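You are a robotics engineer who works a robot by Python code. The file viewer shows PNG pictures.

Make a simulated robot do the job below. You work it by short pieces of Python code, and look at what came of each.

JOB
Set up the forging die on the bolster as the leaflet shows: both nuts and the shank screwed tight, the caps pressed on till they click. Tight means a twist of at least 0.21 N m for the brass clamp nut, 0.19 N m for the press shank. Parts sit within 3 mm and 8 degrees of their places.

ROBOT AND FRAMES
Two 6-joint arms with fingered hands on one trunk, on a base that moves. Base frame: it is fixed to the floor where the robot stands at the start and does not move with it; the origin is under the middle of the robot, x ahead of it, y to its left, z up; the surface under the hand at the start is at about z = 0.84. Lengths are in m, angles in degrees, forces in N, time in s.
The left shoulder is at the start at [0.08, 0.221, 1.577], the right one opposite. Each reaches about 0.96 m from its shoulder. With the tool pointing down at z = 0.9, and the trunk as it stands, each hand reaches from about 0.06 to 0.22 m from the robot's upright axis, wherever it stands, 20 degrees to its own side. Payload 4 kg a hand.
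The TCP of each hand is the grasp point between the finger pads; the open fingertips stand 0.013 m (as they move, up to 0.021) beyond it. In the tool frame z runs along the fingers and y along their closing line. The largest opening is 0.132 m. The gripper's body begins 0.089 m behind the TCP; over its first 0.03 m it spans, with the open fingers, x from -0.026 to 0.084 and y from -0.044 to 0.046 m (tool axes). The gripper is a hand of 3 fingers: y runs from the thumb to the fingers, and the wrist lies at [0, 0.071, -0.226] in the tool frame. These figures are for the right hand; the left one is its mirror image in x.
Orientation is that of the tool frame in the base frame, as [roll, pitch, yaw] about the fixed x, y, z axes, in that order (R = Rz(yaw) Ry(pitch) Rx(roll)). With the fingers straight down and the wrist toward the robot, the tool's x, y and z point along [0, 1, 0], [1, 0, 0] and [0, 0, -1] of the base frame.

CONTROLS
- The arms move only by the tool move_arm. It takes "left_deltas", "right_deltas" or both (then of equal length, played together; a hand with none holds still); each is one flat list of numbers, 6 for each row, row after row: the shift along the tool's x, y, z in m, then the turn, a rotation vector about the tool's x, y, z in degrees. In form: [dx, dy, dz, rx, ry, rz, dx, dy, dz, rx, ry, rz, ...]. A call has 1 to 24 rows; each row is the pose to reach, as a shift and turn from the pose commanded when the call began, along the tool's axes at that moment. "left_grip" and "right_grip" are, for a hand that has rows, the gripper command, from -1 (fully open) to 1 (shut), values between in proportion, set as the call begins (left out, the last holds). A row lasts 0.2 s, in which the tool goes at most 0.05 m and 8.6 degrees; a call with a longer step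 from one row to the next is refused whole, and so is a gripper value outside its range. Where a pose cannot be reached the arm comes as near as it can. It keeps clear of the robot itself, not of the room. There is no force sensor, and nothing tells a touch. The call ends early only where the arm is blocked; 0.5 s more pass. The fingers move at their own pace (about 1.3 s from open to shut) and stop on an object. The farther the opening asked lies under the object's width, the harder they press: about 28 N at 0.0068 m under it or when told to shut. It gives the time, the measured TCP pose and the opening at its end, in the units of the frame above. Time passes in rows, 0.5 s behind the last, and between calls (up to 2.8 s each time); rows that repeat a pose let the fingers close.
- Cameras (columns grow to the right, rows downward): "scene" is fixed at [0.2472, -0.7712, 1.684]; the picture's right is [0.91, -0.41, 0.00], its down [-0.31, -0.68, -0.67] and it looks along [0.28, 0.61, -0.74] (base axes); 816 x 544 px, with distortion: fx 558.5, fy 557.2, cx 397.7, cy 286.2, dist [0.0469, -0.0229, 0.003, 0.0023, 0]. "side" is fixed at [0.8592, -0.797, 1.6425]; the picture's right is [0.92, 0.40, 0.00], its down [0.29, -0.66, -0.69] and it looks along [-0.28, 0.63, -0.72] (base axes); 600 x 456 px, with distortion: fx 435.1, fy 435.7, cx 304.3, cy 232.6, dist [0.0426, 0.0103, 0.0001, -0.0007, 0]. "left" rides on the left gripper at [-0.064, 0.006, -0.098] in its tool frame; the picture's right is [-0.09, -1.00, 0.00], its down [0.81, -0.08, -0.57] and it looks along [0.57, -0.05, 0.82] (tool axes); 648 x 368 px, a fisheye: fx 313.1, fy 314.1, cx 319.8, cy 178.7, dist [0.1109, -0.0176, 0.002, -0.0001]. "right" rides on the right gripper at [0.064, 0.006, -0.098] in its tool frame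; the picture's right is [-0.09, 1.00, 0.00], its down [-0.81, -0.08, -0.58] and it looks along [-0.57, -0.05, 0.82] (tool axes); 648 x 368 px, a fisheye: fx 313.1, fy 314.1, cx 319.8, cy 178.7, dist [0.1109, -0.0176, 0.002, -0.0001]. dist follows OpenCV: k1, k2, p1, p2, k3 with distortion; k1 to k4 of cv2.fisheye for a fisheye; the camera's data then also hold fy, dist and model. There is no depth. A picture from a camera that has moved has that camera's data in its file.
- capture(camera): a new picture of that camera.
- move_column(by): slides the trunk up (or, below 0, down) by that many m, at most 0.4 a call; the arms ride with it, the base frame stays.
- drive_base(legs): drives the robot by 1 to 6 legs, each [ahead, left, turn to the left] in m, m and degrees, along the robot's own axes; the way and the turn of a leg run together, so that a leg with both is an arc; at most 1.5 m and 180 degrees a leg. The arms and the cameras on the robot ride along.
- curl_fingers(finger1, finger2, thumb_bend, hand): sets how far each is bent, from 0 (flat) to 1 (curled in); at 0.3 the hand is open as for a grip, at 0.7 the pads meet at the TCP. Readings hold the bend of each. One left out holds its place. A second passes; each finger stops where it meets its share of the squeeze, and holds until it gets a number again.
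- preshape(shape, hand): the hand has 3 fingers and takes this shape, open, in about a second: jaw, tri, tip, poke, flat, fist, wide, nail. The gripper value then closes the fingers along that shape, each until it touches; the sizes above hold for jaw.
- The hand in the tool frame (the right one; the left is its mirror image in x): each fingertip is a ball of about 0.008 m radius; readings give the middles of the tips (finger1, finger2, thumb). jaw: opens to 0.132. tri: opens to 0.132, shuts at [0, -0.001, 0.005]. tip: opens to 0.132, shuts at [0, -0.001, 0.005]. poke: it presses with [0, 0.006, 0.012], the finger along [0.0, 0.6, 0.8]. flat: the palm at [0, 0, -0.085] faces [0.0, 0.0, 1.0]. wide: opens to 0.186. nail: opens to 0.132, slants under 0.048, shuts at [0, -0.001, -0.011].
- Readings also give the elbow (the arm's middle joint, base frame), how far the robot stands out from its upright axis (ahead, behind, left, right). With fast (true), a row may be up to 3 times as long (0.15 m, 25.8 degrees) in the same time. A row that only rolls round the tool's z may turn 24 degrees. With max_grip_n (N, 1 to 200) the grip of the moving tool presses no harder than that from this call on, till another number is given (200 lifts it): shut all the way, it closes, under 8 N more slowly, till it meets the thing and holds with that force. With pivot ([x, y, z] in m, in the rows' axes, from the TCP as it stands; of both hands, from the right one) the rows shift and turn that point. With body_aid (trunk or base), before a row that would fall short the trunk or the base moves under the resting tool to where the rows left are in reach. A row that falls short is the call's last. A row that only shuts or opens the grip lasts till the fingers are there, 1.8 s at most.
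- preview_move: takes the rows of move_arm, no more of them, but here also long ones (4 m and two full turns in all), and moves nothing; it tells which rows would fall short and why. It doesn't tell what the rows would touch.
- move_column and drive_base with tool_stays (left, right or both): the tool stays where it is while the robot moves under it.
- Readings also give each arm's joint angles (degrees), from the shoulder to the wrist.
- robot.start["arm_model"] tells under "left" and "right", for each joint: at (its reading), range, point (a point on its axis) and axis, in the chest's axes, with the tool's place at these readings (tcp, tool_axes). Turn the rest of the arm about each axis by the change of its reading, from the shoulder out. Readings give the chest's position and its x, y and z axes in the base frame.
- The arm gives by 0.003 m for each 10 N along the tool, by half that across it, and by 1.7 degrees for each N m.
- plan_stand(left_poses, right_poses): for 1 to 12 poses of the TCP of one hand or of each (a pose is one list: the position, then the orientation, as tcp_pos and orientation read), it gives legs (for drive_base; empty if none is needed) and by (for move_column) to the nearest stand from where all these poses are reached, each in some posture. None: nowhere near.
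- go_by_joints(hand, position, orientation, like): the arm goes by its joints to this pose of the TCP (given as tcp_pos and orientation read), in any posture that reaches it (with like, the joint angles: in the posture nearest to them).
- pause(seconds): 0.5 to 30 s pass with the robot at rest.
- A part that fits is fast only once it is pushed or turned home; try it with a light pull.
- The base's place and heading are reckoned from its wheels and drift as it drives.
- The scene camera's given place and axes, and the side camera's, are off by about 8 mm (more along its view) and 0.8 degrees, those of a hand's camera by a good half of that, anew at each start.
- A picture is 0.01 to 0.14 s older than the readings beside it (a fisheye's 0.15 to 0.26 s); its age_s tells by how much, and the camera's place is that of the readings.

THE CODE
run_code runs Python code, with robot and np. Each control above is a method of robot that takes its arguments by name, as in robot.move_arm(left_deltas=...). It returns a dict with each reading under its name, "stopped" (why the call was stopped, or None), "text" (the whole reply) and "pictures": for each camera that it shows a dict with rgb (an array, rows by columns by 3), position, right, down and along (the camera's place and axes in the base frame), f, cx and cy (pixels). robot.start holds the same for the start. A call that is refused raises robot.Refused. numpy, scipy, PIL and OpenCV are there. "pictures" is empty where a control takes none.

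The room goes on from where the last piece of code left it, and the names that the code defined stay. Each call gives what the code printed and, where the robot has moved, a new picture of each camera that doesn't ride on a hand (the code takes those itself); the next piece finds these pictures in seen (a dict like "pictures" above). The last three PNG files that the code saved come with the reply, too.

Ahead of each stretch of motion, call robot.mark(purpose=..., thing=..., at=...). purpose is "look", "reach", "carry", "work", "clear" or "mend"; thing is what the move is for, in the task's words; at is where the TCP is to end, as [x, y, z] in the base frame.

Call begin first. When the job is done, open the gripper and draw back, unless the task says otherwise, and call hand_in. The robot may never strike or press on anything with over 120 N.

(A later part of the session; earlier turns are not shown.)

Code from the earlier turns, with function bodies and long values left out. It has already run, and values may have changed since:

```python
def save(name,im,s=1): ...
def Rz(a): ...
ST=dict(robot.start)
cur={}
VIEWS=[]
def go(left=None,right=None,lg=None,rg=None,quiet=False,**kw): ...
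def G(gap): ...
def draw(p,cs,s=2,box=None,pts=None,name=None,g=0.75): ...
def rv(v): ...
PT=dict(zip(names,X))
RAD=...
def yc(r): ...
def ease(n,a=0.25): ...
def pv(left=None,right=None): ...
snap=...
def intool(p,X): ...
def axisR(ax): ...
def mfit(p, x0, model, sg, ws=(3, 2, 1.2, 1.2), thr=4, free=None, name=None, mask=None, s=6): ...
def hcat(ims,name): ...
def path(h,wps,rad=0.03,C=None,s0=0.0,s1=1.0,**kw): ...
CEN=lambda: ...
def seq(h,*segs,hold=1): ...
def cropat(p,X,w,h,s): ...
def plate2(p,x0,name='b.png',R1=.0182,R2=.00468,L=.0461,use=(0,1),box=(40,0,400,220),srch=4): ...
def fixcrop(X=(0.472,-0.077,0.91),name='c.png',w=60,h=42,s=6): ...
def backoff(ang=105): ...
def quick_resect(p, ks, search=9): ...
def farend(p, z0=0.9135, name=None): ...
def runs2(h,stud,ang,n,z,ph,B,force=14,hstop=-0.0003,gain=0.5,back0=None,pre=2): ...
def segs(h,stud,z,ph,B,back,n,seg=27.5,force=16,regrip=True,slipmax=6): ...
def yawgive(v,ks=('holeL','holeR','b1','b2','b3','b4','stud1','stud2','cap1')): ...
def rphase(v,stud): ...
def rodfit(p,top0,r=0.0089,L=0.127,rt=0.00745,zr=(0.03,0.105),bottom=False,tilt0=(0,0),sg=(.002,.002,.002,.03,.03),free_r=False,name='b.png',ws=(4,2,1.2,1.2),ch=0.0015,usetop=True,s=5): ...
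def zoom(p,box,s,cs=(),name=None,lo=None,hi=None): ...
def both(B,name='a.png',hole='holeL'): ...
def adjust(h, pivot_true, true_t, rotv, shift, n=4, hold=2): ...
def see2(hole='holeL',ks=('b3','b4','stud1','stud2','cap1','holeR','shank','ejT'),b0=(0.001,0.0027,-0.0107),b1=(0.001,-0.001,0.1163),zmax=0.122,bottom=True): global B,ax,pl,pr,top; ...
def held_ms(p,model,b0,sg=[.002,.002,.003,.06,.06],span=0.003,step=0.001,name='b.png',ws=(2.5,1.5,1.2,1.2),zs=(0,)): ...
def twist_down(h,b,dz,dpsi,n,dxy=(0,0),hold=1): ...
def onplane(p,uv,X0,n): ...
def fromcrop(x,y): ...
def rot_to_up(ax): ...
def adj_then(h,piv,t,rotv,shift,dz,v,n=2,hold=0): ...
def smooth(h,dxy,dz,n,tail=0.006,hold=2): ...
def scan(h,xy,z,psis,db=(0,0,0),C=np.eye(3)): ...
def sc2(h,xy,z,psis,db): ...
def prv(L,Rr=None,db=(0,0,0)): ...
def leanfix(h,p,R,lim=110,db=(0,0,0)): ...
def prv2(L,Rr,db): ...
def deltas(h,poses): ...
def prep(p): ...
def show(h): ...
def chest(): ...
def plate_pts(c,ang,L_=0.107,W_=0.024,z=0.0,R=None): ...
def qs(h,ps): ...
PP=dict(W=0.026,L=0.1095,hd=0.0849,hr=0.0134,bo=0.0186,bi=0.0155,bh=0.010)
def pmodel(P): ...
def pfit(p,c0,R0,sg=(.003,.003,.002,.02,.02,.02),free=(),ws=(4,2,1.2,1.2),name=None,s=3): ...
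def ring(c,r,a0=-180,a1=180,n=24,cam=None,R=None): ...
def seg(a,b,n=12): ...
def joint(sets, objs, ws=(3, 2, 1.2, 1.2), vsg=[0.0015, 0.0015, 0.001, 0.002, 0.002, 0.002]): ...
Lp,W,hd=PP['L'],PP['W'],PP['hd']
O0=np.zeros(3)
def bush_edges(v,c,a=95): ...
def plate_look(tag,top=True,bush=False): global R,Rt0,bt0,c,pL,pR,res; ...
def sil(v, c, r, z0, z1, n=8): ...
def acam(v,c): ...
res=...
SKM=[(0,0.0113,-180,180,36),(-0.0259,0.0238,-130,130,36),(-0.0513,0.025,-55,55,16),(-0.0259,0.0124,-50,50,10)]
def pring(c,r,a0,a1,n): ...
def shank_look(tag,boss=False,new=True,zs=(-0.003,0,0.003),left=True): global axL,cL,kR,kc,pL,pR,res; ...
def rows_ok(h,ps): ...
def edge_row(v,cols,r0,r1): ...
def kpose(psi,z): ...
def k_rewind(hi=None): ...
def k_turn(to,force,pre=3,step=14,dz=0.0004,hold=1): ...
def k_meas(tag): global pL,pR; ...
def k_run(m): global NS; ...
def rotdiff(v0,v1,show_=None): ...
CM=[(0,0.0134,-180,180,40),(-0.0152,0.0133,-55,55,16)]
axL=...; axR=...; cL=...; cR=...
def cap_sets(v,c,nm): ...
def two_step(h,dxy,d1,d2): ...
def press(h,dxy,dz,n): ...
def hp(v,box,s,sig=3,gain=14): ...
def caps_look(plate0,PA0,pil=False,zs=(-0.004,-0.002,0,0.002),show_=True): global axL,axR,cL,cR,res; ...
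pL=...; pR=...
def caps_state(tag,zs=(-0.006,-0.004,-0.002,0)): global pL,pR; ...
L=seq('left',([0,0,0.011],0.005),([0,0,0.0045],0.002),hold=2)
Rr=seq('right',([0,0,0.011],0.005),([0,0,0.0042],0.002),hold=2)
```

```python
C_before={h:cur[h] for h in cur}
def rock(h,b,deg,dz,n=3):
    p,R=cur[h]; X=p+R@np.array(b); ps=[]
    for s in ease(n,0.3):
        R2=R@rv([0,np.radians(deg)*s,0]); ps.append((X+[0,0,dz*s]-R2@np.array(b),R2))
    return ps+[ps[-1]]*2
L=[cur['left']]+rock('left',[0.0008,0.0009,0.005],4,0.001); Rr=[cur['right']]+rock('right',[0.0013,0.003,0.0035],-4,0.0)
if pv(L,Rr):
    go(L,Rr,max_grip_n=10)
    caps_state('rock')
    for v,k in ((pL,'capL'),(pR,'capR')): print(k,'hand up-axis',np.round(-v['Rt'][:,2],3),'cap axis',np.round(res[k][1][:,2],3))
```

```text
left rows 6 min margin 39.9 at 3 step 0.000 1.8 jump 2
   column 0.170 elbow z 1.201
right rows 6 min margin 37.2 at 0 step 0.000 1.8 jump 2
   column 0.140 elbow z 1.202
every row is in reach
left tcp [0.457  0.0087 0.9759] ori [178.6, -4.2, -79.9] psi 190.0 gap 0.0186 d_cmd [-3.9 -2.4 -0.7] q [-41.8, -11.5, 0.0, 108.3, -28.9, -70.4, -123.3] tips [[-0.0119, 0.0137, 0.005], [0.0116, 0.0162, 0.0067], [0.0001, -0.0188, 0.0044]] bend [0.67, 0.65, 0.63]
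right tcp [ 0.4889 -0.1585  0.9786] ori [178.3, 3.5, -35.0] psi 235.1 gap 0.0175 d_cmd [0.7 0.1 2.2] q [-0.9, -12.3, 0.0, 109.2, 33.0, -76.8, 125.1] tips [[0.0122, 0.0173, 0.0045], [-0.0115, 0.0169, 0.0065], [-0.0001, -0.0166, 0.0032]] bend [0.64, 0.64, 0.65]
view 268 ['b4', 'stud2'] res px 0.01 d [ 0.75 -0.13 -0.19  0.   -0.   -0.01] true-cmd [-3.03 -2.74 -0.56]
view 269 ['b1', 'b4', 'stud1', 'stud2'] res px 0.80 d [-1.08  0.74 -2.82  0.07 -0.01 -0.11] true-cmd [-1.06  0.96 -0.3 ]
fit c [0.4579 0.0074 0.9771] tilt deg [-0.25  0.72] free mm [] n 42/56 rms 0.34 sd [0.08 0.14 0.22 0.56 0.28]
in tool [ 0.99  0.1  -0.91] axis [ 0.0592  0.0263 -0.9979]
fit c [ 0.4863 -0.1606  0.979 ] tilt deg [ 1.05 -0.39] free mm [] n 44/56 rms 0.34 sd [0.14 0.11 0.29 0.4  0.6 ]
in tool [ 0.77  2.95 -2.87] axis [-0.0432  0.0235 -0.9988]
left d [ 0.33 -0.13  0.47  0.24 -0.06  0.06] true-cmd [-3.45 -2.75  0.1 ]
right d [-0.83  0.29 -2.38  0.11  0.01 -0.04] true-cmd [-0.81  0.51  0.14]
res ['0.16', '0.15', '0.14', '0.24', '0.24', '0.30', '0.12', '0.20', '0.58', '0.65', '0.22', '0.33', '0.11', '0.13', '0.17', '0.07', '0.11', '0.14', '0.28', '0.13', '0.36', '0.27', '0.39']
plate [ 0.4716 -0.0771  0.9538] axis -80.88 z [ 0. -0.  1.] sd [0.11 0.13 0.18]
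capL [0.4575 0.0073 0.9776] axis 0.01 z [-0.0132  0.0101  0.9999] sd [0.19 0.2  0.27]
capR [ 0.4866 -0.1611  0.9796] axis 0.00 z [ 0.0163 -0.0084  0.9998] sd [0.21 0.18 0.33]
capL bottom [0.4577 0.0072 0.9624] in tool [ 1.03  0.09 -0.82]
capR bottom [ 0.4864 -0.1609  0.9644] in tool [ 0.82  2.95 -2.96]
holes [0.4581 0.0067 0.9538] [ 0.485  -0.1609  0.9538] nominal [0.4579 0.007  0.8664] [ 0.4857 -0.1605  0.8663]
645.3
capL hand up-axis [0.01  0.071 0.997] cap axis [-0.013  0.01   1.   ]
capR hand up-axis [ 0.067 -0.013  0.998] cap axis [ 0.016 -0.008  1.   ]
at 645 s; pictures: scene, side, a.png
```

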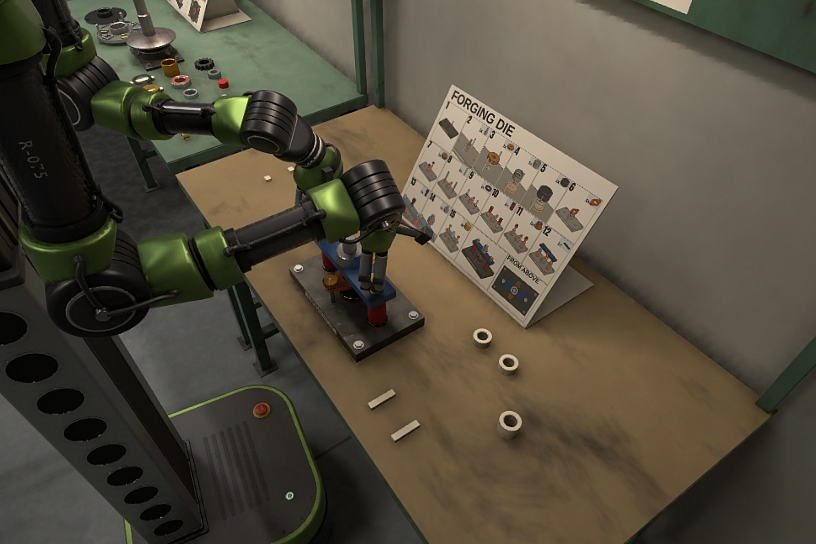

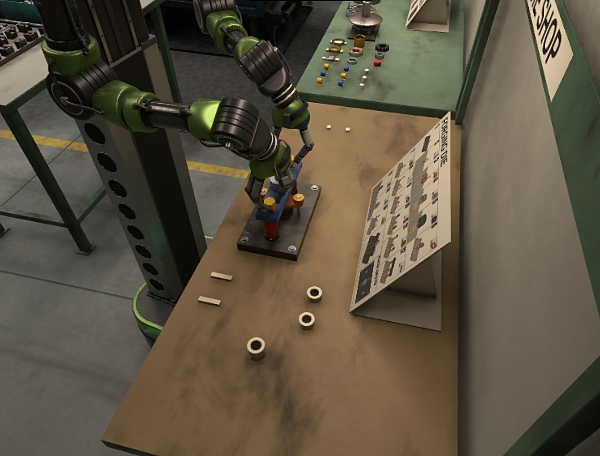

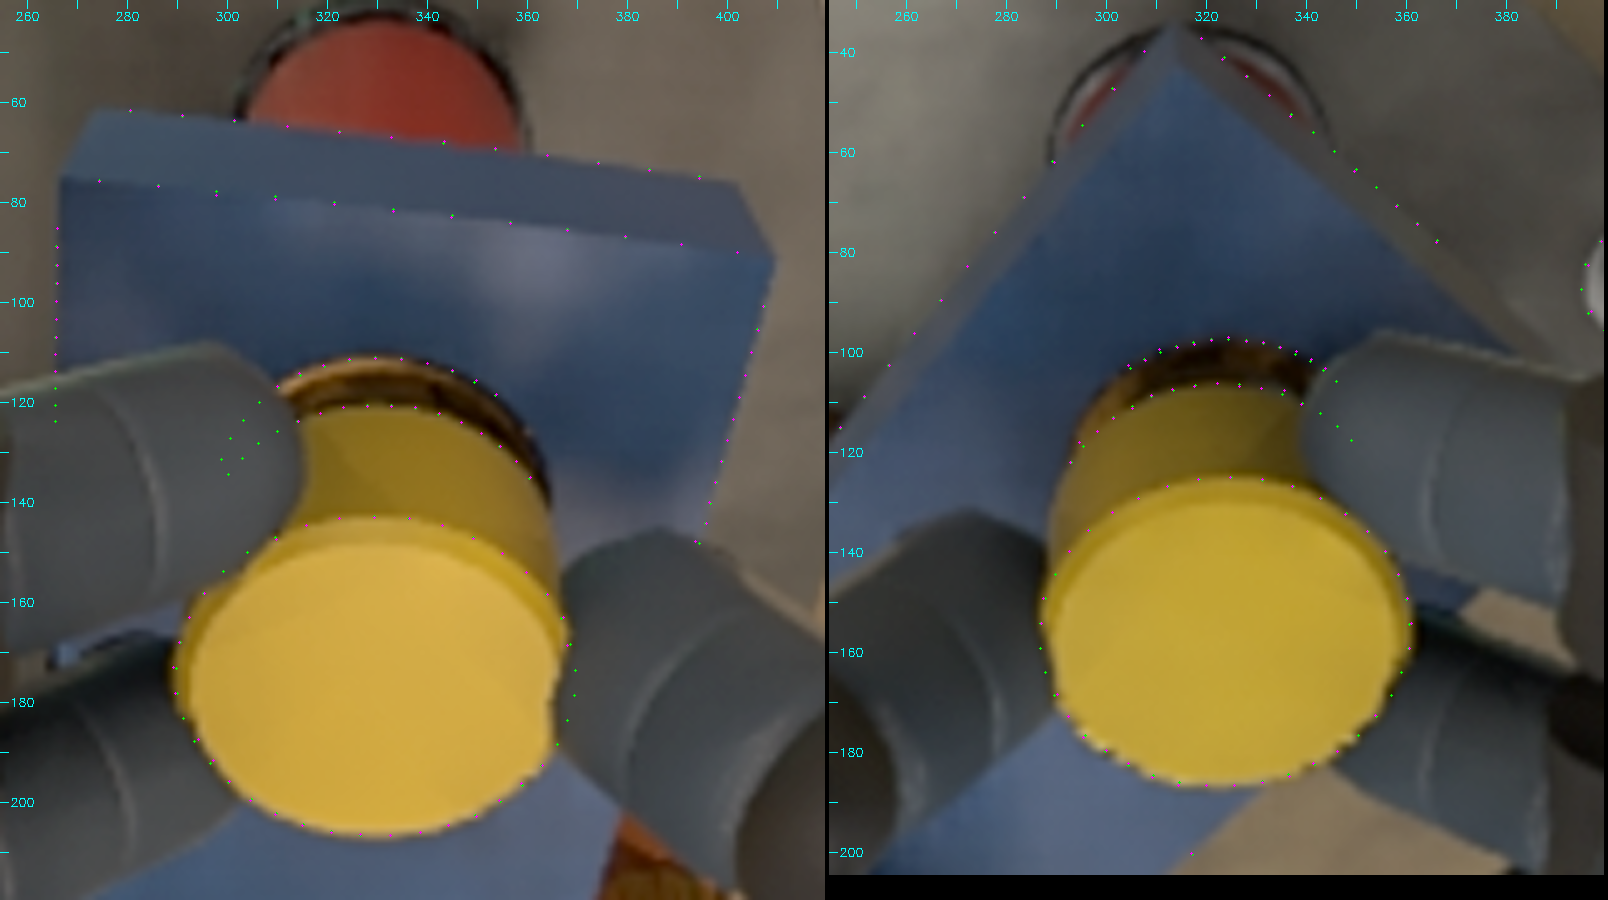

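```python
L=rock('left',[0.0008,0.0009,0.005],-4,-0.0045); Rr=rock('right',[0.0013,0.003,0.0035],4,-0.0055)
go(L,Rr,max_grip_n=14)
caps_state('reseat')
```

```text
left tcp [0.4574 0.0087 0.9759] ori [178.6, -0.6, -80.0] psi 190.0 gap 0.0193 d_cmd [-3.5 -2.   3.7] q [-43.3, -9.6, 0.0, 106.3, -31.1, -73.4, -123.7] tips [[-0.0119, 0.0137, 0.005], [0.0116, 0.0157, 0.0046], [-0.0005, -0.0183, 0.0029]] bend [0.67, 0.65, 0.63]
right tcp [ 0.4876 -0.1592  0.974 ] ori [178.0, -0.3, -35.2] psi 234.8 gap 0.0186 d_cmd [-0.4 -0.7  3.1] q [-2.7, -14.0, 0.0, 110.1, 30.5, -72.9, 124.6] tips [[0.0122, 0.0173, 0.0045], [-0.0118, 0.0168, 0.006], [0.0002, -0.0154, 0.0027]] bend [0.64, 0.64, 0.65]
view 270 ['b3', 'b4', 'stud2'] res px 0.38 d [ 0.49  0.56 -0.42  0.01  0.07 -0.1 ] true-cmd [-2.73 -2.15  3.31]
view 271 ['stud1', 'stud2'] res px 0.07 d [ 0.11 -0.09  0.81 -0.    0.03 -0.11] true-cmd [-0.86 -0.39  3.79]
fit c [0.4579 0.0079 0.9778] tilt deg [0.04 0.42] free mm [] n 40/56 rms 0.33 sd [0.08 0.13 0.23 0.59 0.29]
in tool [ 0.63  0.43 -2.26] axis [ 0.0032  0.0238 -0.9997]
fit c [ 0.4863 -0.1622  0.9787] tilt deg [ 0.25 -0.78] free mm [] n 45/56 rms 0.31 sd [0.12 0.09 0.26 0.38 0.49]
in tool [ 1.17  3.3  -3.89] axis [ 0.0155  0.0437 -0.9989]
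left d [ 0.51 -0.13 -0.29  0.37  0.04 -0.02] true-cmd [-2.71 -2.84  3.43]
right d [0.29 0.35 0.36 0.02 0.12 0.04] true-cmd [-0.68  0.05  3.34]
res ['0.19', '0.07', '0.24', '0.16', '0.25', '0.31', '0.22', '0.30', '0.65', '0.59', '0.09', '0.15', '0.25', '0.13', '0.18', '0.09', '0.08', '0.13', '0.21', '0.12', '0.15', '0.41', '0.37']
plate [ 0.4716 -0.0774  0.954 ] axis -81.03 z [ 0. -0.  1.] sd [0.11 0.12 0.09]
capL [0.4579 0.0072 0.9779] axis 0.00 z [-0.0054  0.0021  1.    ] sd [0.18 0.19 0.26]
capR [ 0.4865 -0.1617  0.9782] axis 0.00 z [ 0.0064 -0.0107  0.9999] sd [0.21 0.18 0.34]
capL bottom [0.458  0.0072 0.9627] in tool [ 0.62  0.48 -2.23]
capR bottom [ 0.4864 -0.1616  0.963 ] in tool [ 1.19  3.3  -3.93]
holes [0.4584 0.0064 0.954 ] [ 0.4849 -0.1613  0.954 ] nominal [0.4579 0.007  0.8664] [ 0.4857 -0.1605  0.8663]
646.4
at 646 s; pictures: scene, side, a.png
```

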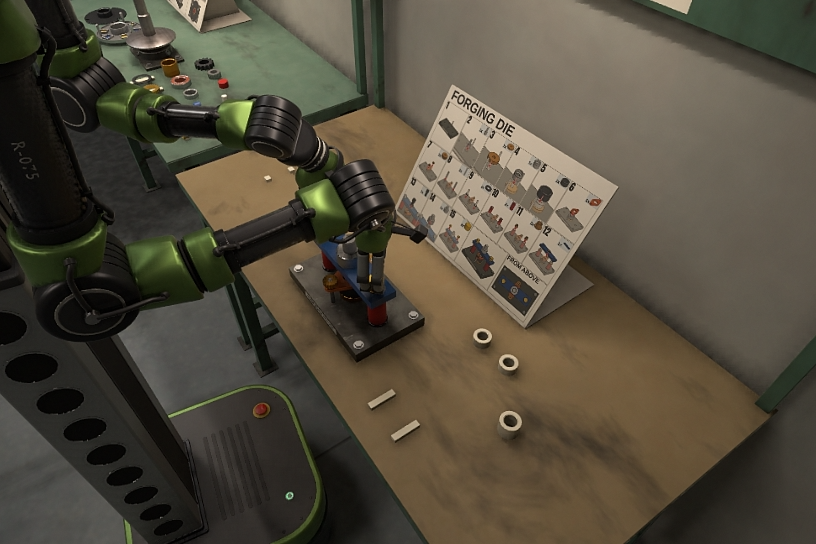

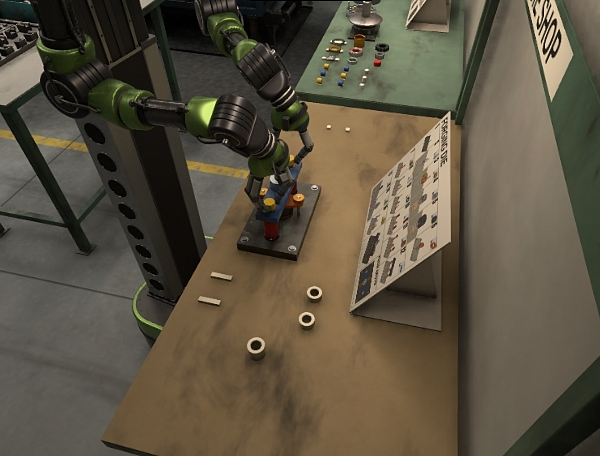

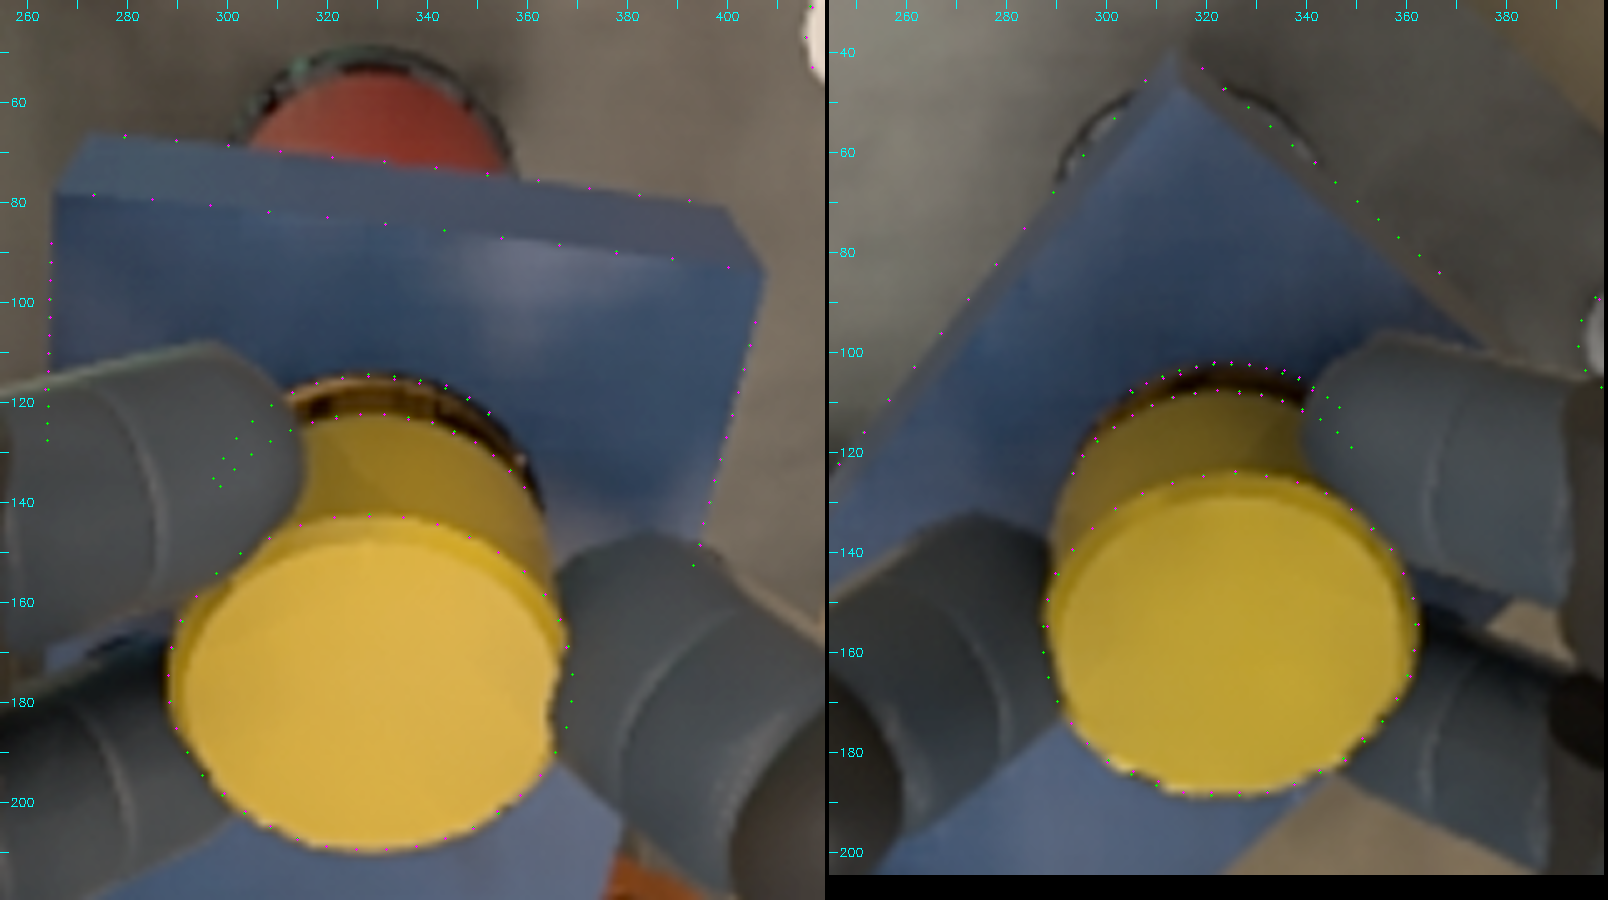

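```python
pl,Rl=cur['left']; pr,Rr_=cur['right']
L=[(pl+[0,0,0.002],Rl),(pl+[0,0,0.003],Rl)]; Rr=[(pr+[0,0,0.002],Rr_),(pr+[0,0,0.003],Rr_)]
c0=dict(cur); cur['left']=L[-1]; cur['right']=Rr[-1]
L+=path('left',[(pl[0],pl[1],1.025,190),(0.45,0.13,1.06,195)],rad=0.025,vs=0.035,a=0.3); Rr+=path('right',[(pr[0],pr[1],1.025,235),(0.55,-0.27,1.06,222)],rad=0.025,vs=0.035,a=0.3)
cur.update(c0); L+=[L[-1]]*2
if pv(L,Rr):
    robot.mark(purpose='clear',thing='the yellow caps',at=[0.55,-0.27,1.06])
    go(L,Rr,lg=G(0.056),rg=G(0.056))
    pL=snap('left','final',8); pR=snap('right','final',8)
    quick_resect(pL,['b1','b2','b3','b4','stud1','stud2']); quick_resect(pR,['b1','b2','b3','b4','stud1','stud2'])
    nom=[([*PT['holeL'][:2],0.9779],0.0134),([*PT['holeR'][:2],0.9779],0.0134),([*CEN()[:2],1.006],0.0113),([*CEN()[:2],0.9801],0.0238),plate_pts(np.r_[CEN()[:2],0.954],99.4,Lp,W)]
    save('a.png',np.vstack([draw(pL,nom,s=2),draw(pR,nom,s=2)]))
    S,D=fixcrop((0.472,-0.077,0.93),w=85,h=70,s=5)
```

```text
left rows 11 min margin 19.1 at 8 step 0.032 1.3 jump 5
   column 0.160 elbow z 1.201
right rows 9 min margin 27.9 at 8 step 0.034 3.4 jump 5
   column 0.140 elbow z 1.200
every row is in reach
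left tcp [0.4453 0.1278 1.0609] ori [-179.9, -0.2, -75.5] psi 194.5 gap 0.0556 d_cmd [-4.7 -2.2  0.9] q [-26.4, -20.4, 0.0, 129.3, -25.5, -77.6, -140.5] tips [[-0.0122, 0.0356, 0.0046], [0.0125, 0.0363, 0.0048], [0.0002, -0.037, 0.0041]] bend [0.53, 0.53, 0.53]
right tcp [ 0.5489 -0.2694  1.0597] ori [-179.7, -0.1, -47.9] psi 222.1 gap 0.056 d_cmd [-1.1  0.6 -0.3] q [15.8, -3.6, 0.0, 114.5, 33.2, -87.0, 127.6] tips [[0.013, 0.036, 0.0057], [-0.0115, 0.0354, 0.0041], [0.0002, -0.0368, 0.0045]] bend [0.53, 0.53, 0.53]
view 272 ['b4'] res px 0.02 d [ 1.53 -0.81  0.84 -0.01 -0.02  0.01] true-cmd [-2.16 -3.08  1.18]
view 273 ['b1', 'b2', 'b4', 'stud2'] res px 0.26 d [-0.86  3.08 -1.84  0.06  0.04  0.19] true-cmd [-1.6   3.02 -1.21]
at 649 s; pictures: scene, side, a.png, c.png
```

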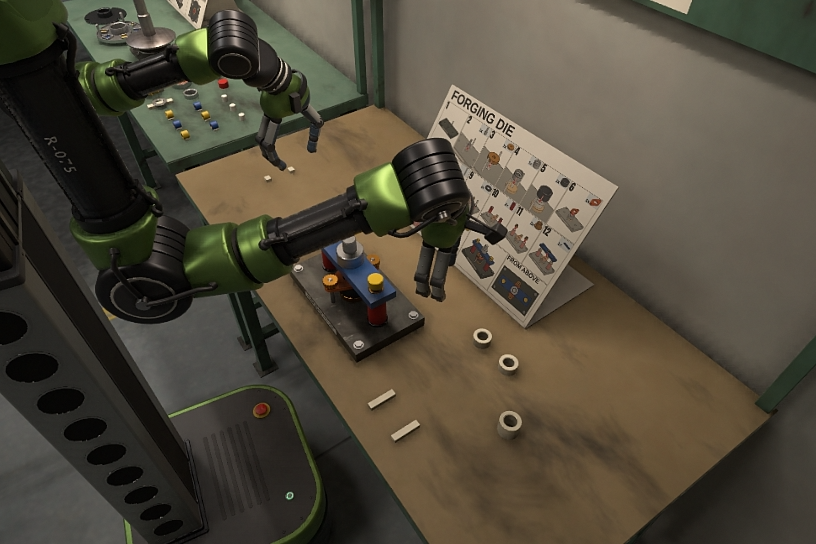

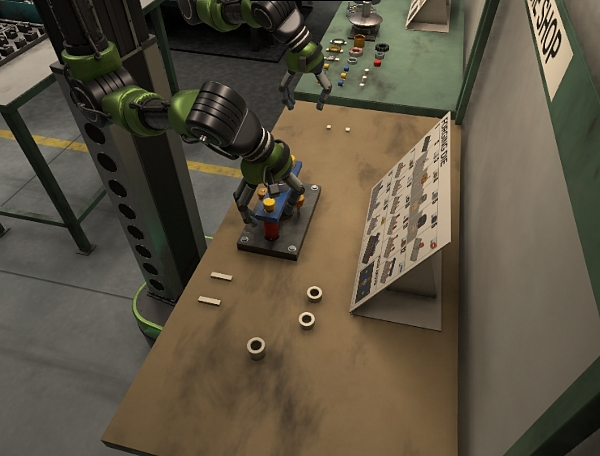

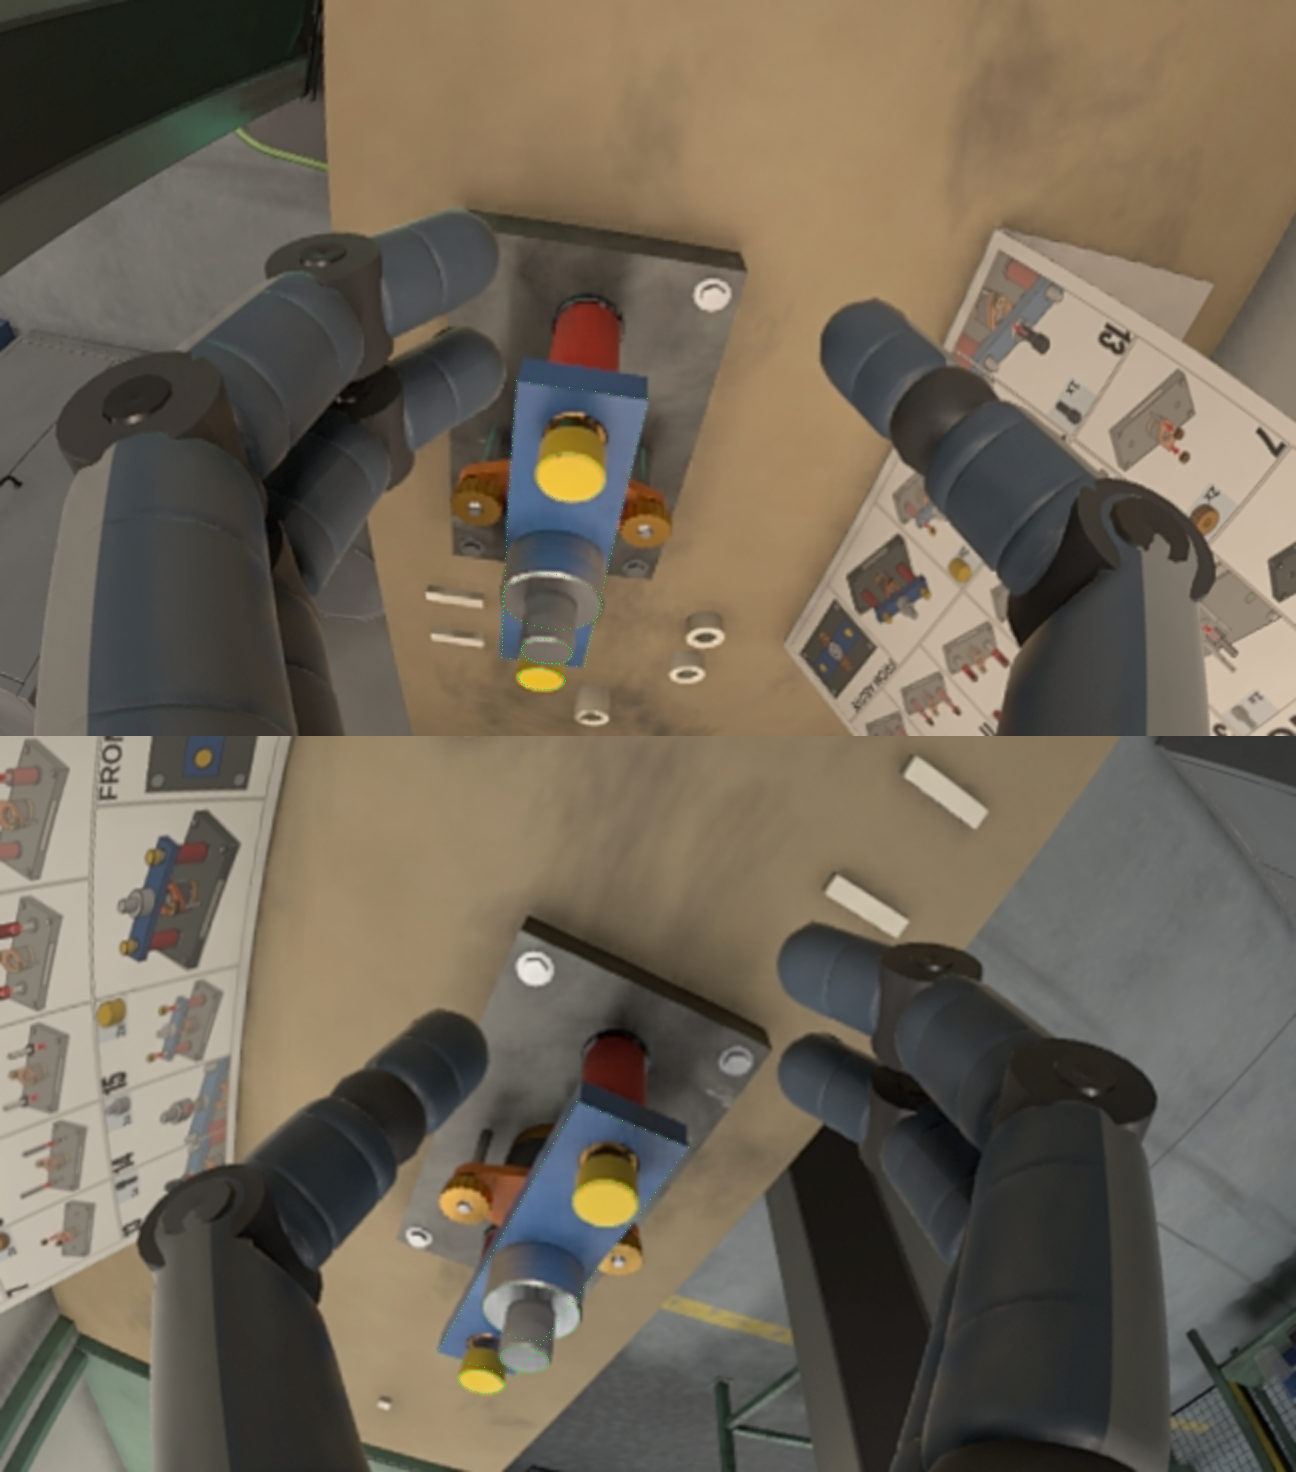

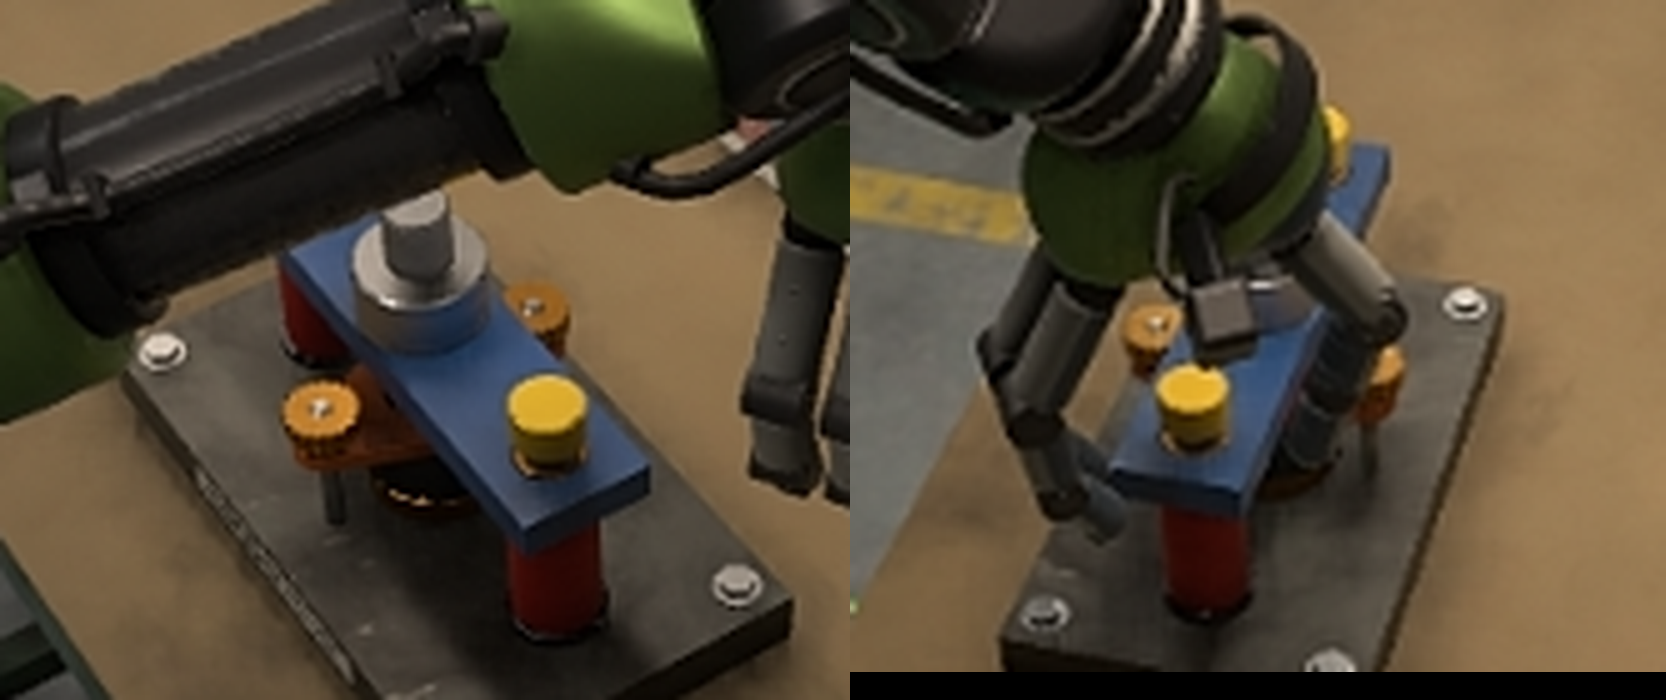

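```python
cl0=np.r_[PT['holeL'][:2],0.978]; cr0=np.r_[PT['holeR'][:2],0.978]; k0=np.r_[CEN()[:2],1.006]
sets=[]
for v in (pL,pR):
    sets+=[(v,'capL',ring(O0,0.0134,n=30)),(v,'capR',ring(O0,0.0134,n=30)),(v,'shank',ring(O0,0.0113,n=24)),(v,'shank',ring([0,0,-0.0259],0.0238,acam(v,k0)-100,acam(v,k0)+100,24)),(v,'shank',ring([0,0,-0.0513],0.025,acam(v,k0)-55,acam(v,k0)+55,12))]
sets+=[(pL,None,ring(PT[k],RAD[k],n=16)) for k in ('b4','b1','b2','stud1','stud2')]+[(pR,None,ring(PT[k],RAD[k],n=16)) for k in ('b1','b2','b4','stud1','stud2')]
sets+=[(pL,'plate',seg([-Lp,-W+.003,0],[-Lp,W-.003,0])),(pL,'plate',seg([-0.106,W,0],[-0.03,W,0])),(pL,'plate',seg([-0.106,-W,0],[-0.03,-W,0])),(pR,'plate',seg([Lp,-W+.003,0],[Lp,W-.003,0])),(pR,'plate',seg([0.0,-W,0],[0.106,-W,0])),(pR,'plate',seg([-0.1,W,0],[0.106,W,0],24))]
s_=[.002,.002,.002,.01,.01,1e-4]
res,pic=joint(sets,dict(plate=(np.r_[CEN()[:2],0.954],Rz(-80.8),[.002,.002,.001,.005,.005,.02]),capL=(cl0,np.eye(3),s_),capR=(cr0,np.eye(3),s_),shank=(k0,np.eye(3),s_)),ws=(2.5,1.5,1.2,1.2),vsg=[.002,.002,.002,.003,.003,.003])
for k,n0 in (('plate',np.r_[CEN()[:2],0.954]),('capL',cl0),('capR',cr0),('shank',k0)): print(k,'off mm',np.round((res[k][0]-n0)*1000,1),'tilt %.1f'%np.degrees(np.arccos(res[k][1][2,2])))
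st=robot.start['pictures']
save('a.png',np.hstack([st['scene']['rgb'],seen['scene']['rgb']])); save('b.png',np.hstack([st['side']['rgb'],seen['side']['rgb']]))
```

```text
left d [ 2.03 -2.89  1.1   0.49  0.09  0.15] true-cmd [-1.67 -5.16  1.44]
right d [-0.75  3.26 -1.57 -0.02  0.01  0.29] true-cmd [-1.49  3.2  -0.93]
res ['0.13', '0.16', '0.62', '0.43', '0.35', '0.22', '0.21', '0.22', '0.11', '0.17', '0.15', '0.25', '0.48', '0.31', '0.40', '0.12', '0.16', '0.20', '0.32', '0.24', '0.15', '0.20', '0.14', '0.12', '0.30', '0.14']
plate [ 0.4719 -0.0775  0.9546] axis -80.91 z [-0.0012 -0.0004  1.    ] sd [0.19 0.38 0.28]
capL [0.4582 0.0064 0.9779] axis -0.00 z [0.003  0.0013 1.    ] sd [0.22 0.31 0.23]
capR [ 0.4852 -0.1599  0.9772] axis 0.00 z [-0.0001  0.0027  1.    ] sd [0.22 0.27 0.22]
shank [ 0.4714 -0.0759  1.0053] axis 0.00 z [-0.0012  0.0421  0.9991] sd [0.23 0.26 0.19]
plate off mm [ 0.3 -0.7  0.6] tilt 0.1
capL off mm [ 0.3 -0.6 -0.1] tilt 0.2
capR off mm [-0.5  0.6 -0.8] tilt 0.2
shank off mm [-0.2  0.8 -0.7] tilt 2.4
at 649 s; pictures: a.png, b.png
```

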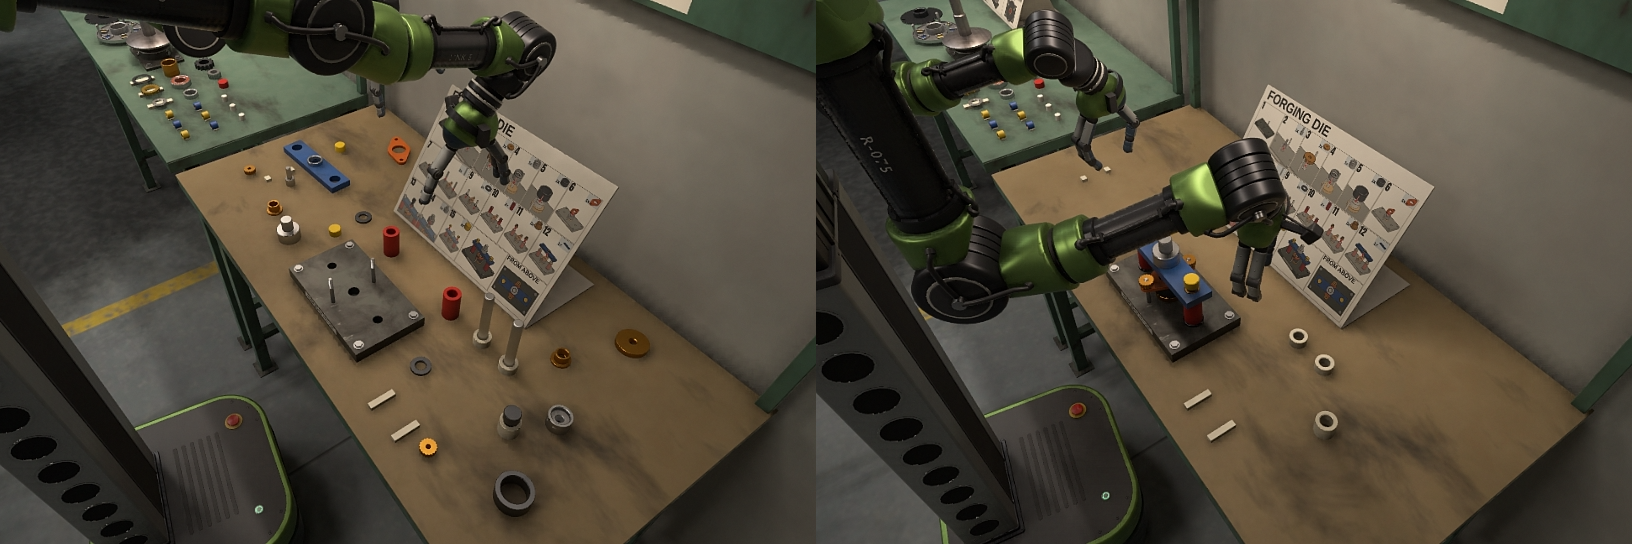

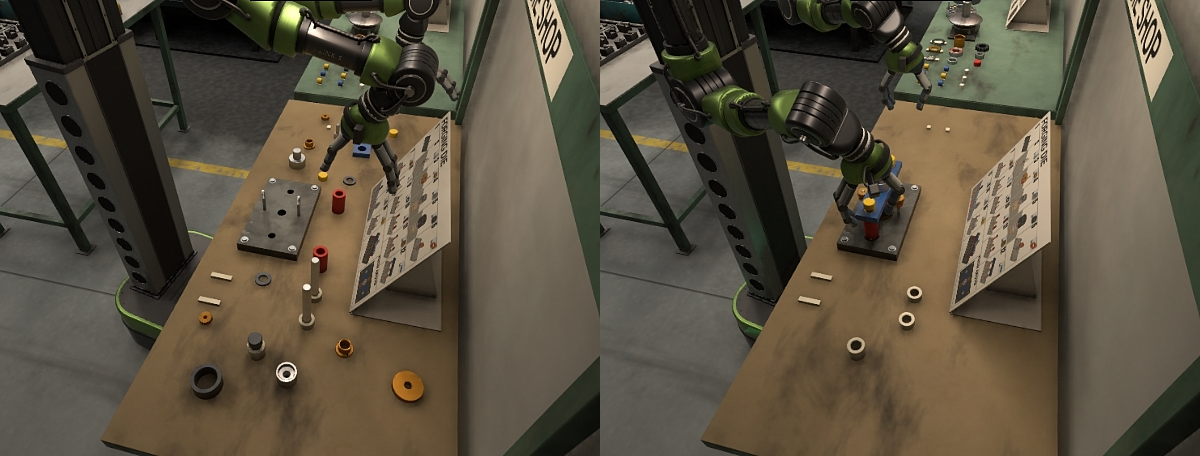

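```python
ims=[]
for v in [v for v in VIEWS if v.get('h')=='left' and v['tag'] in('released','caps over pillars','t1')]+[pR]:
    print(v['tag'],v['h']); x,im=mfit(v,[0.4716,-0.0774,1.006,0,0],SKM,[.002,.002,.002,.05,.05],ws=(2,1.5,1.2),s=4); ims.append(im)
hcat(ims,'a.png')
```

```text
t1 left
fit c [ 0.4712 -0.0786  1.0049] tilt deg [-0.11 -0.2 ] free mm [] n 90/98 rms 0.27 sd [0.03 0.07 0.07 0.08 0.09]
caps over pillars left
fit c [ 0.4708 -0.077   1.0062] tilt deg [-0.08 -0.71] free mm [] n 74/98 rms 0.37 sd [0.1  0.23 0.17 0.21 0.2 ]
final right
fit c [ 0.4718 -0.0774  1.0061] tilt deg [-0.17  0.52] free mm [] n 80/98 rms 0.27 sd [0.28 0.57 0.39 0.34 0.45]
at 649 s; pictures: a.png
```

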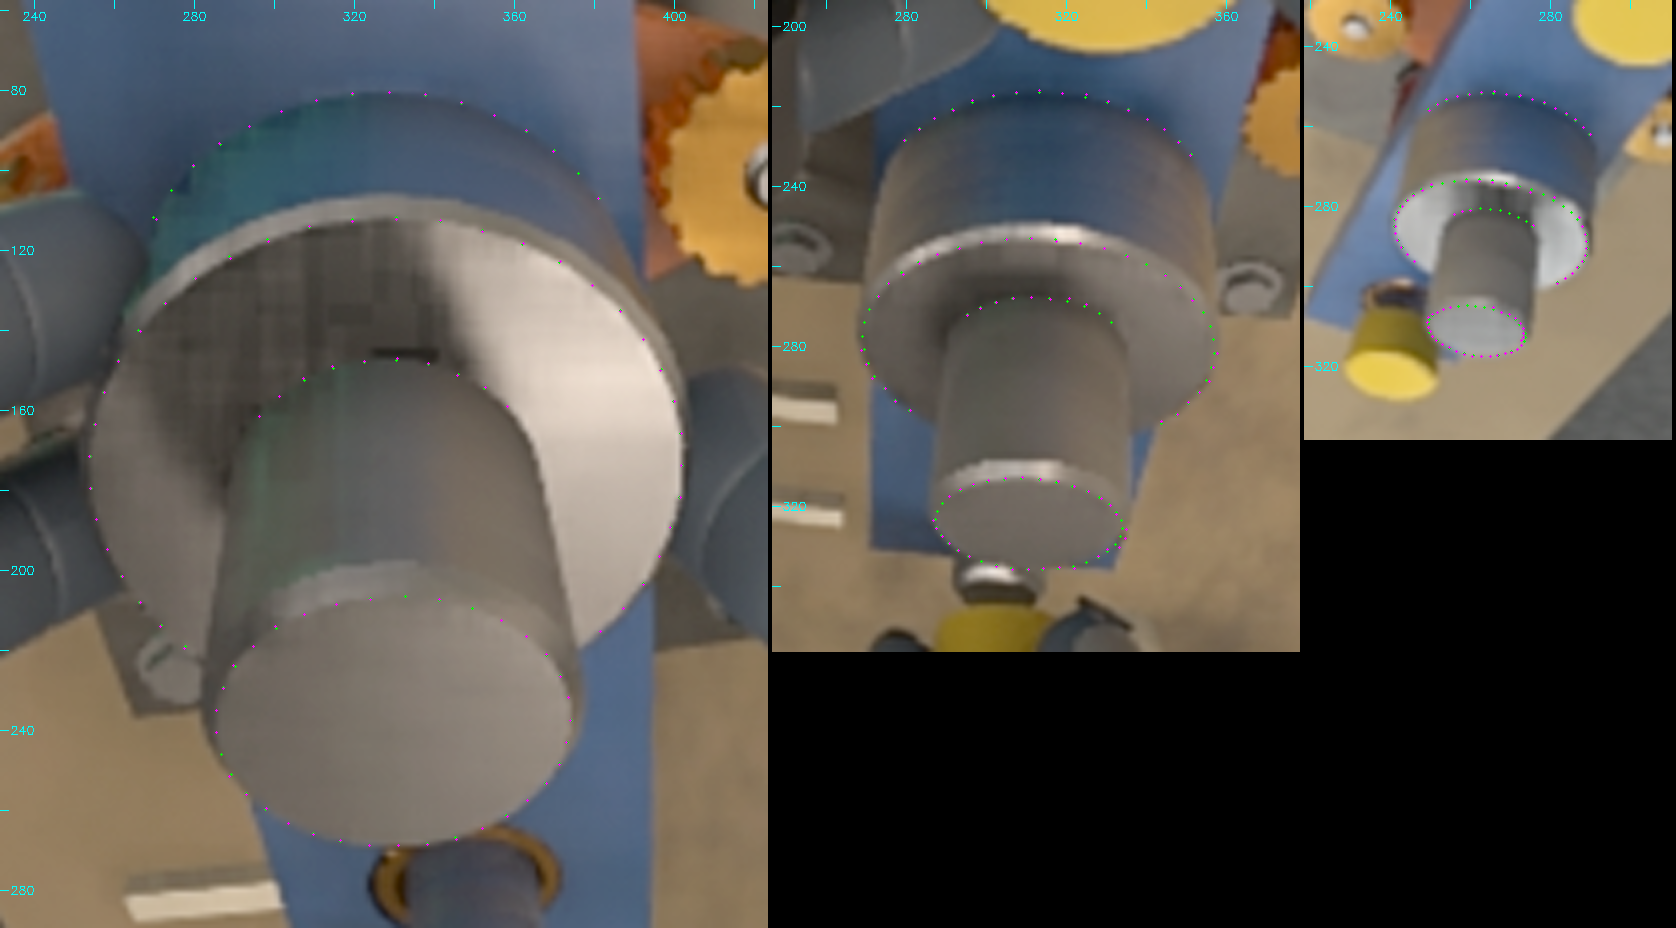

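Request:
hand_in()

```text
Handed in.
```

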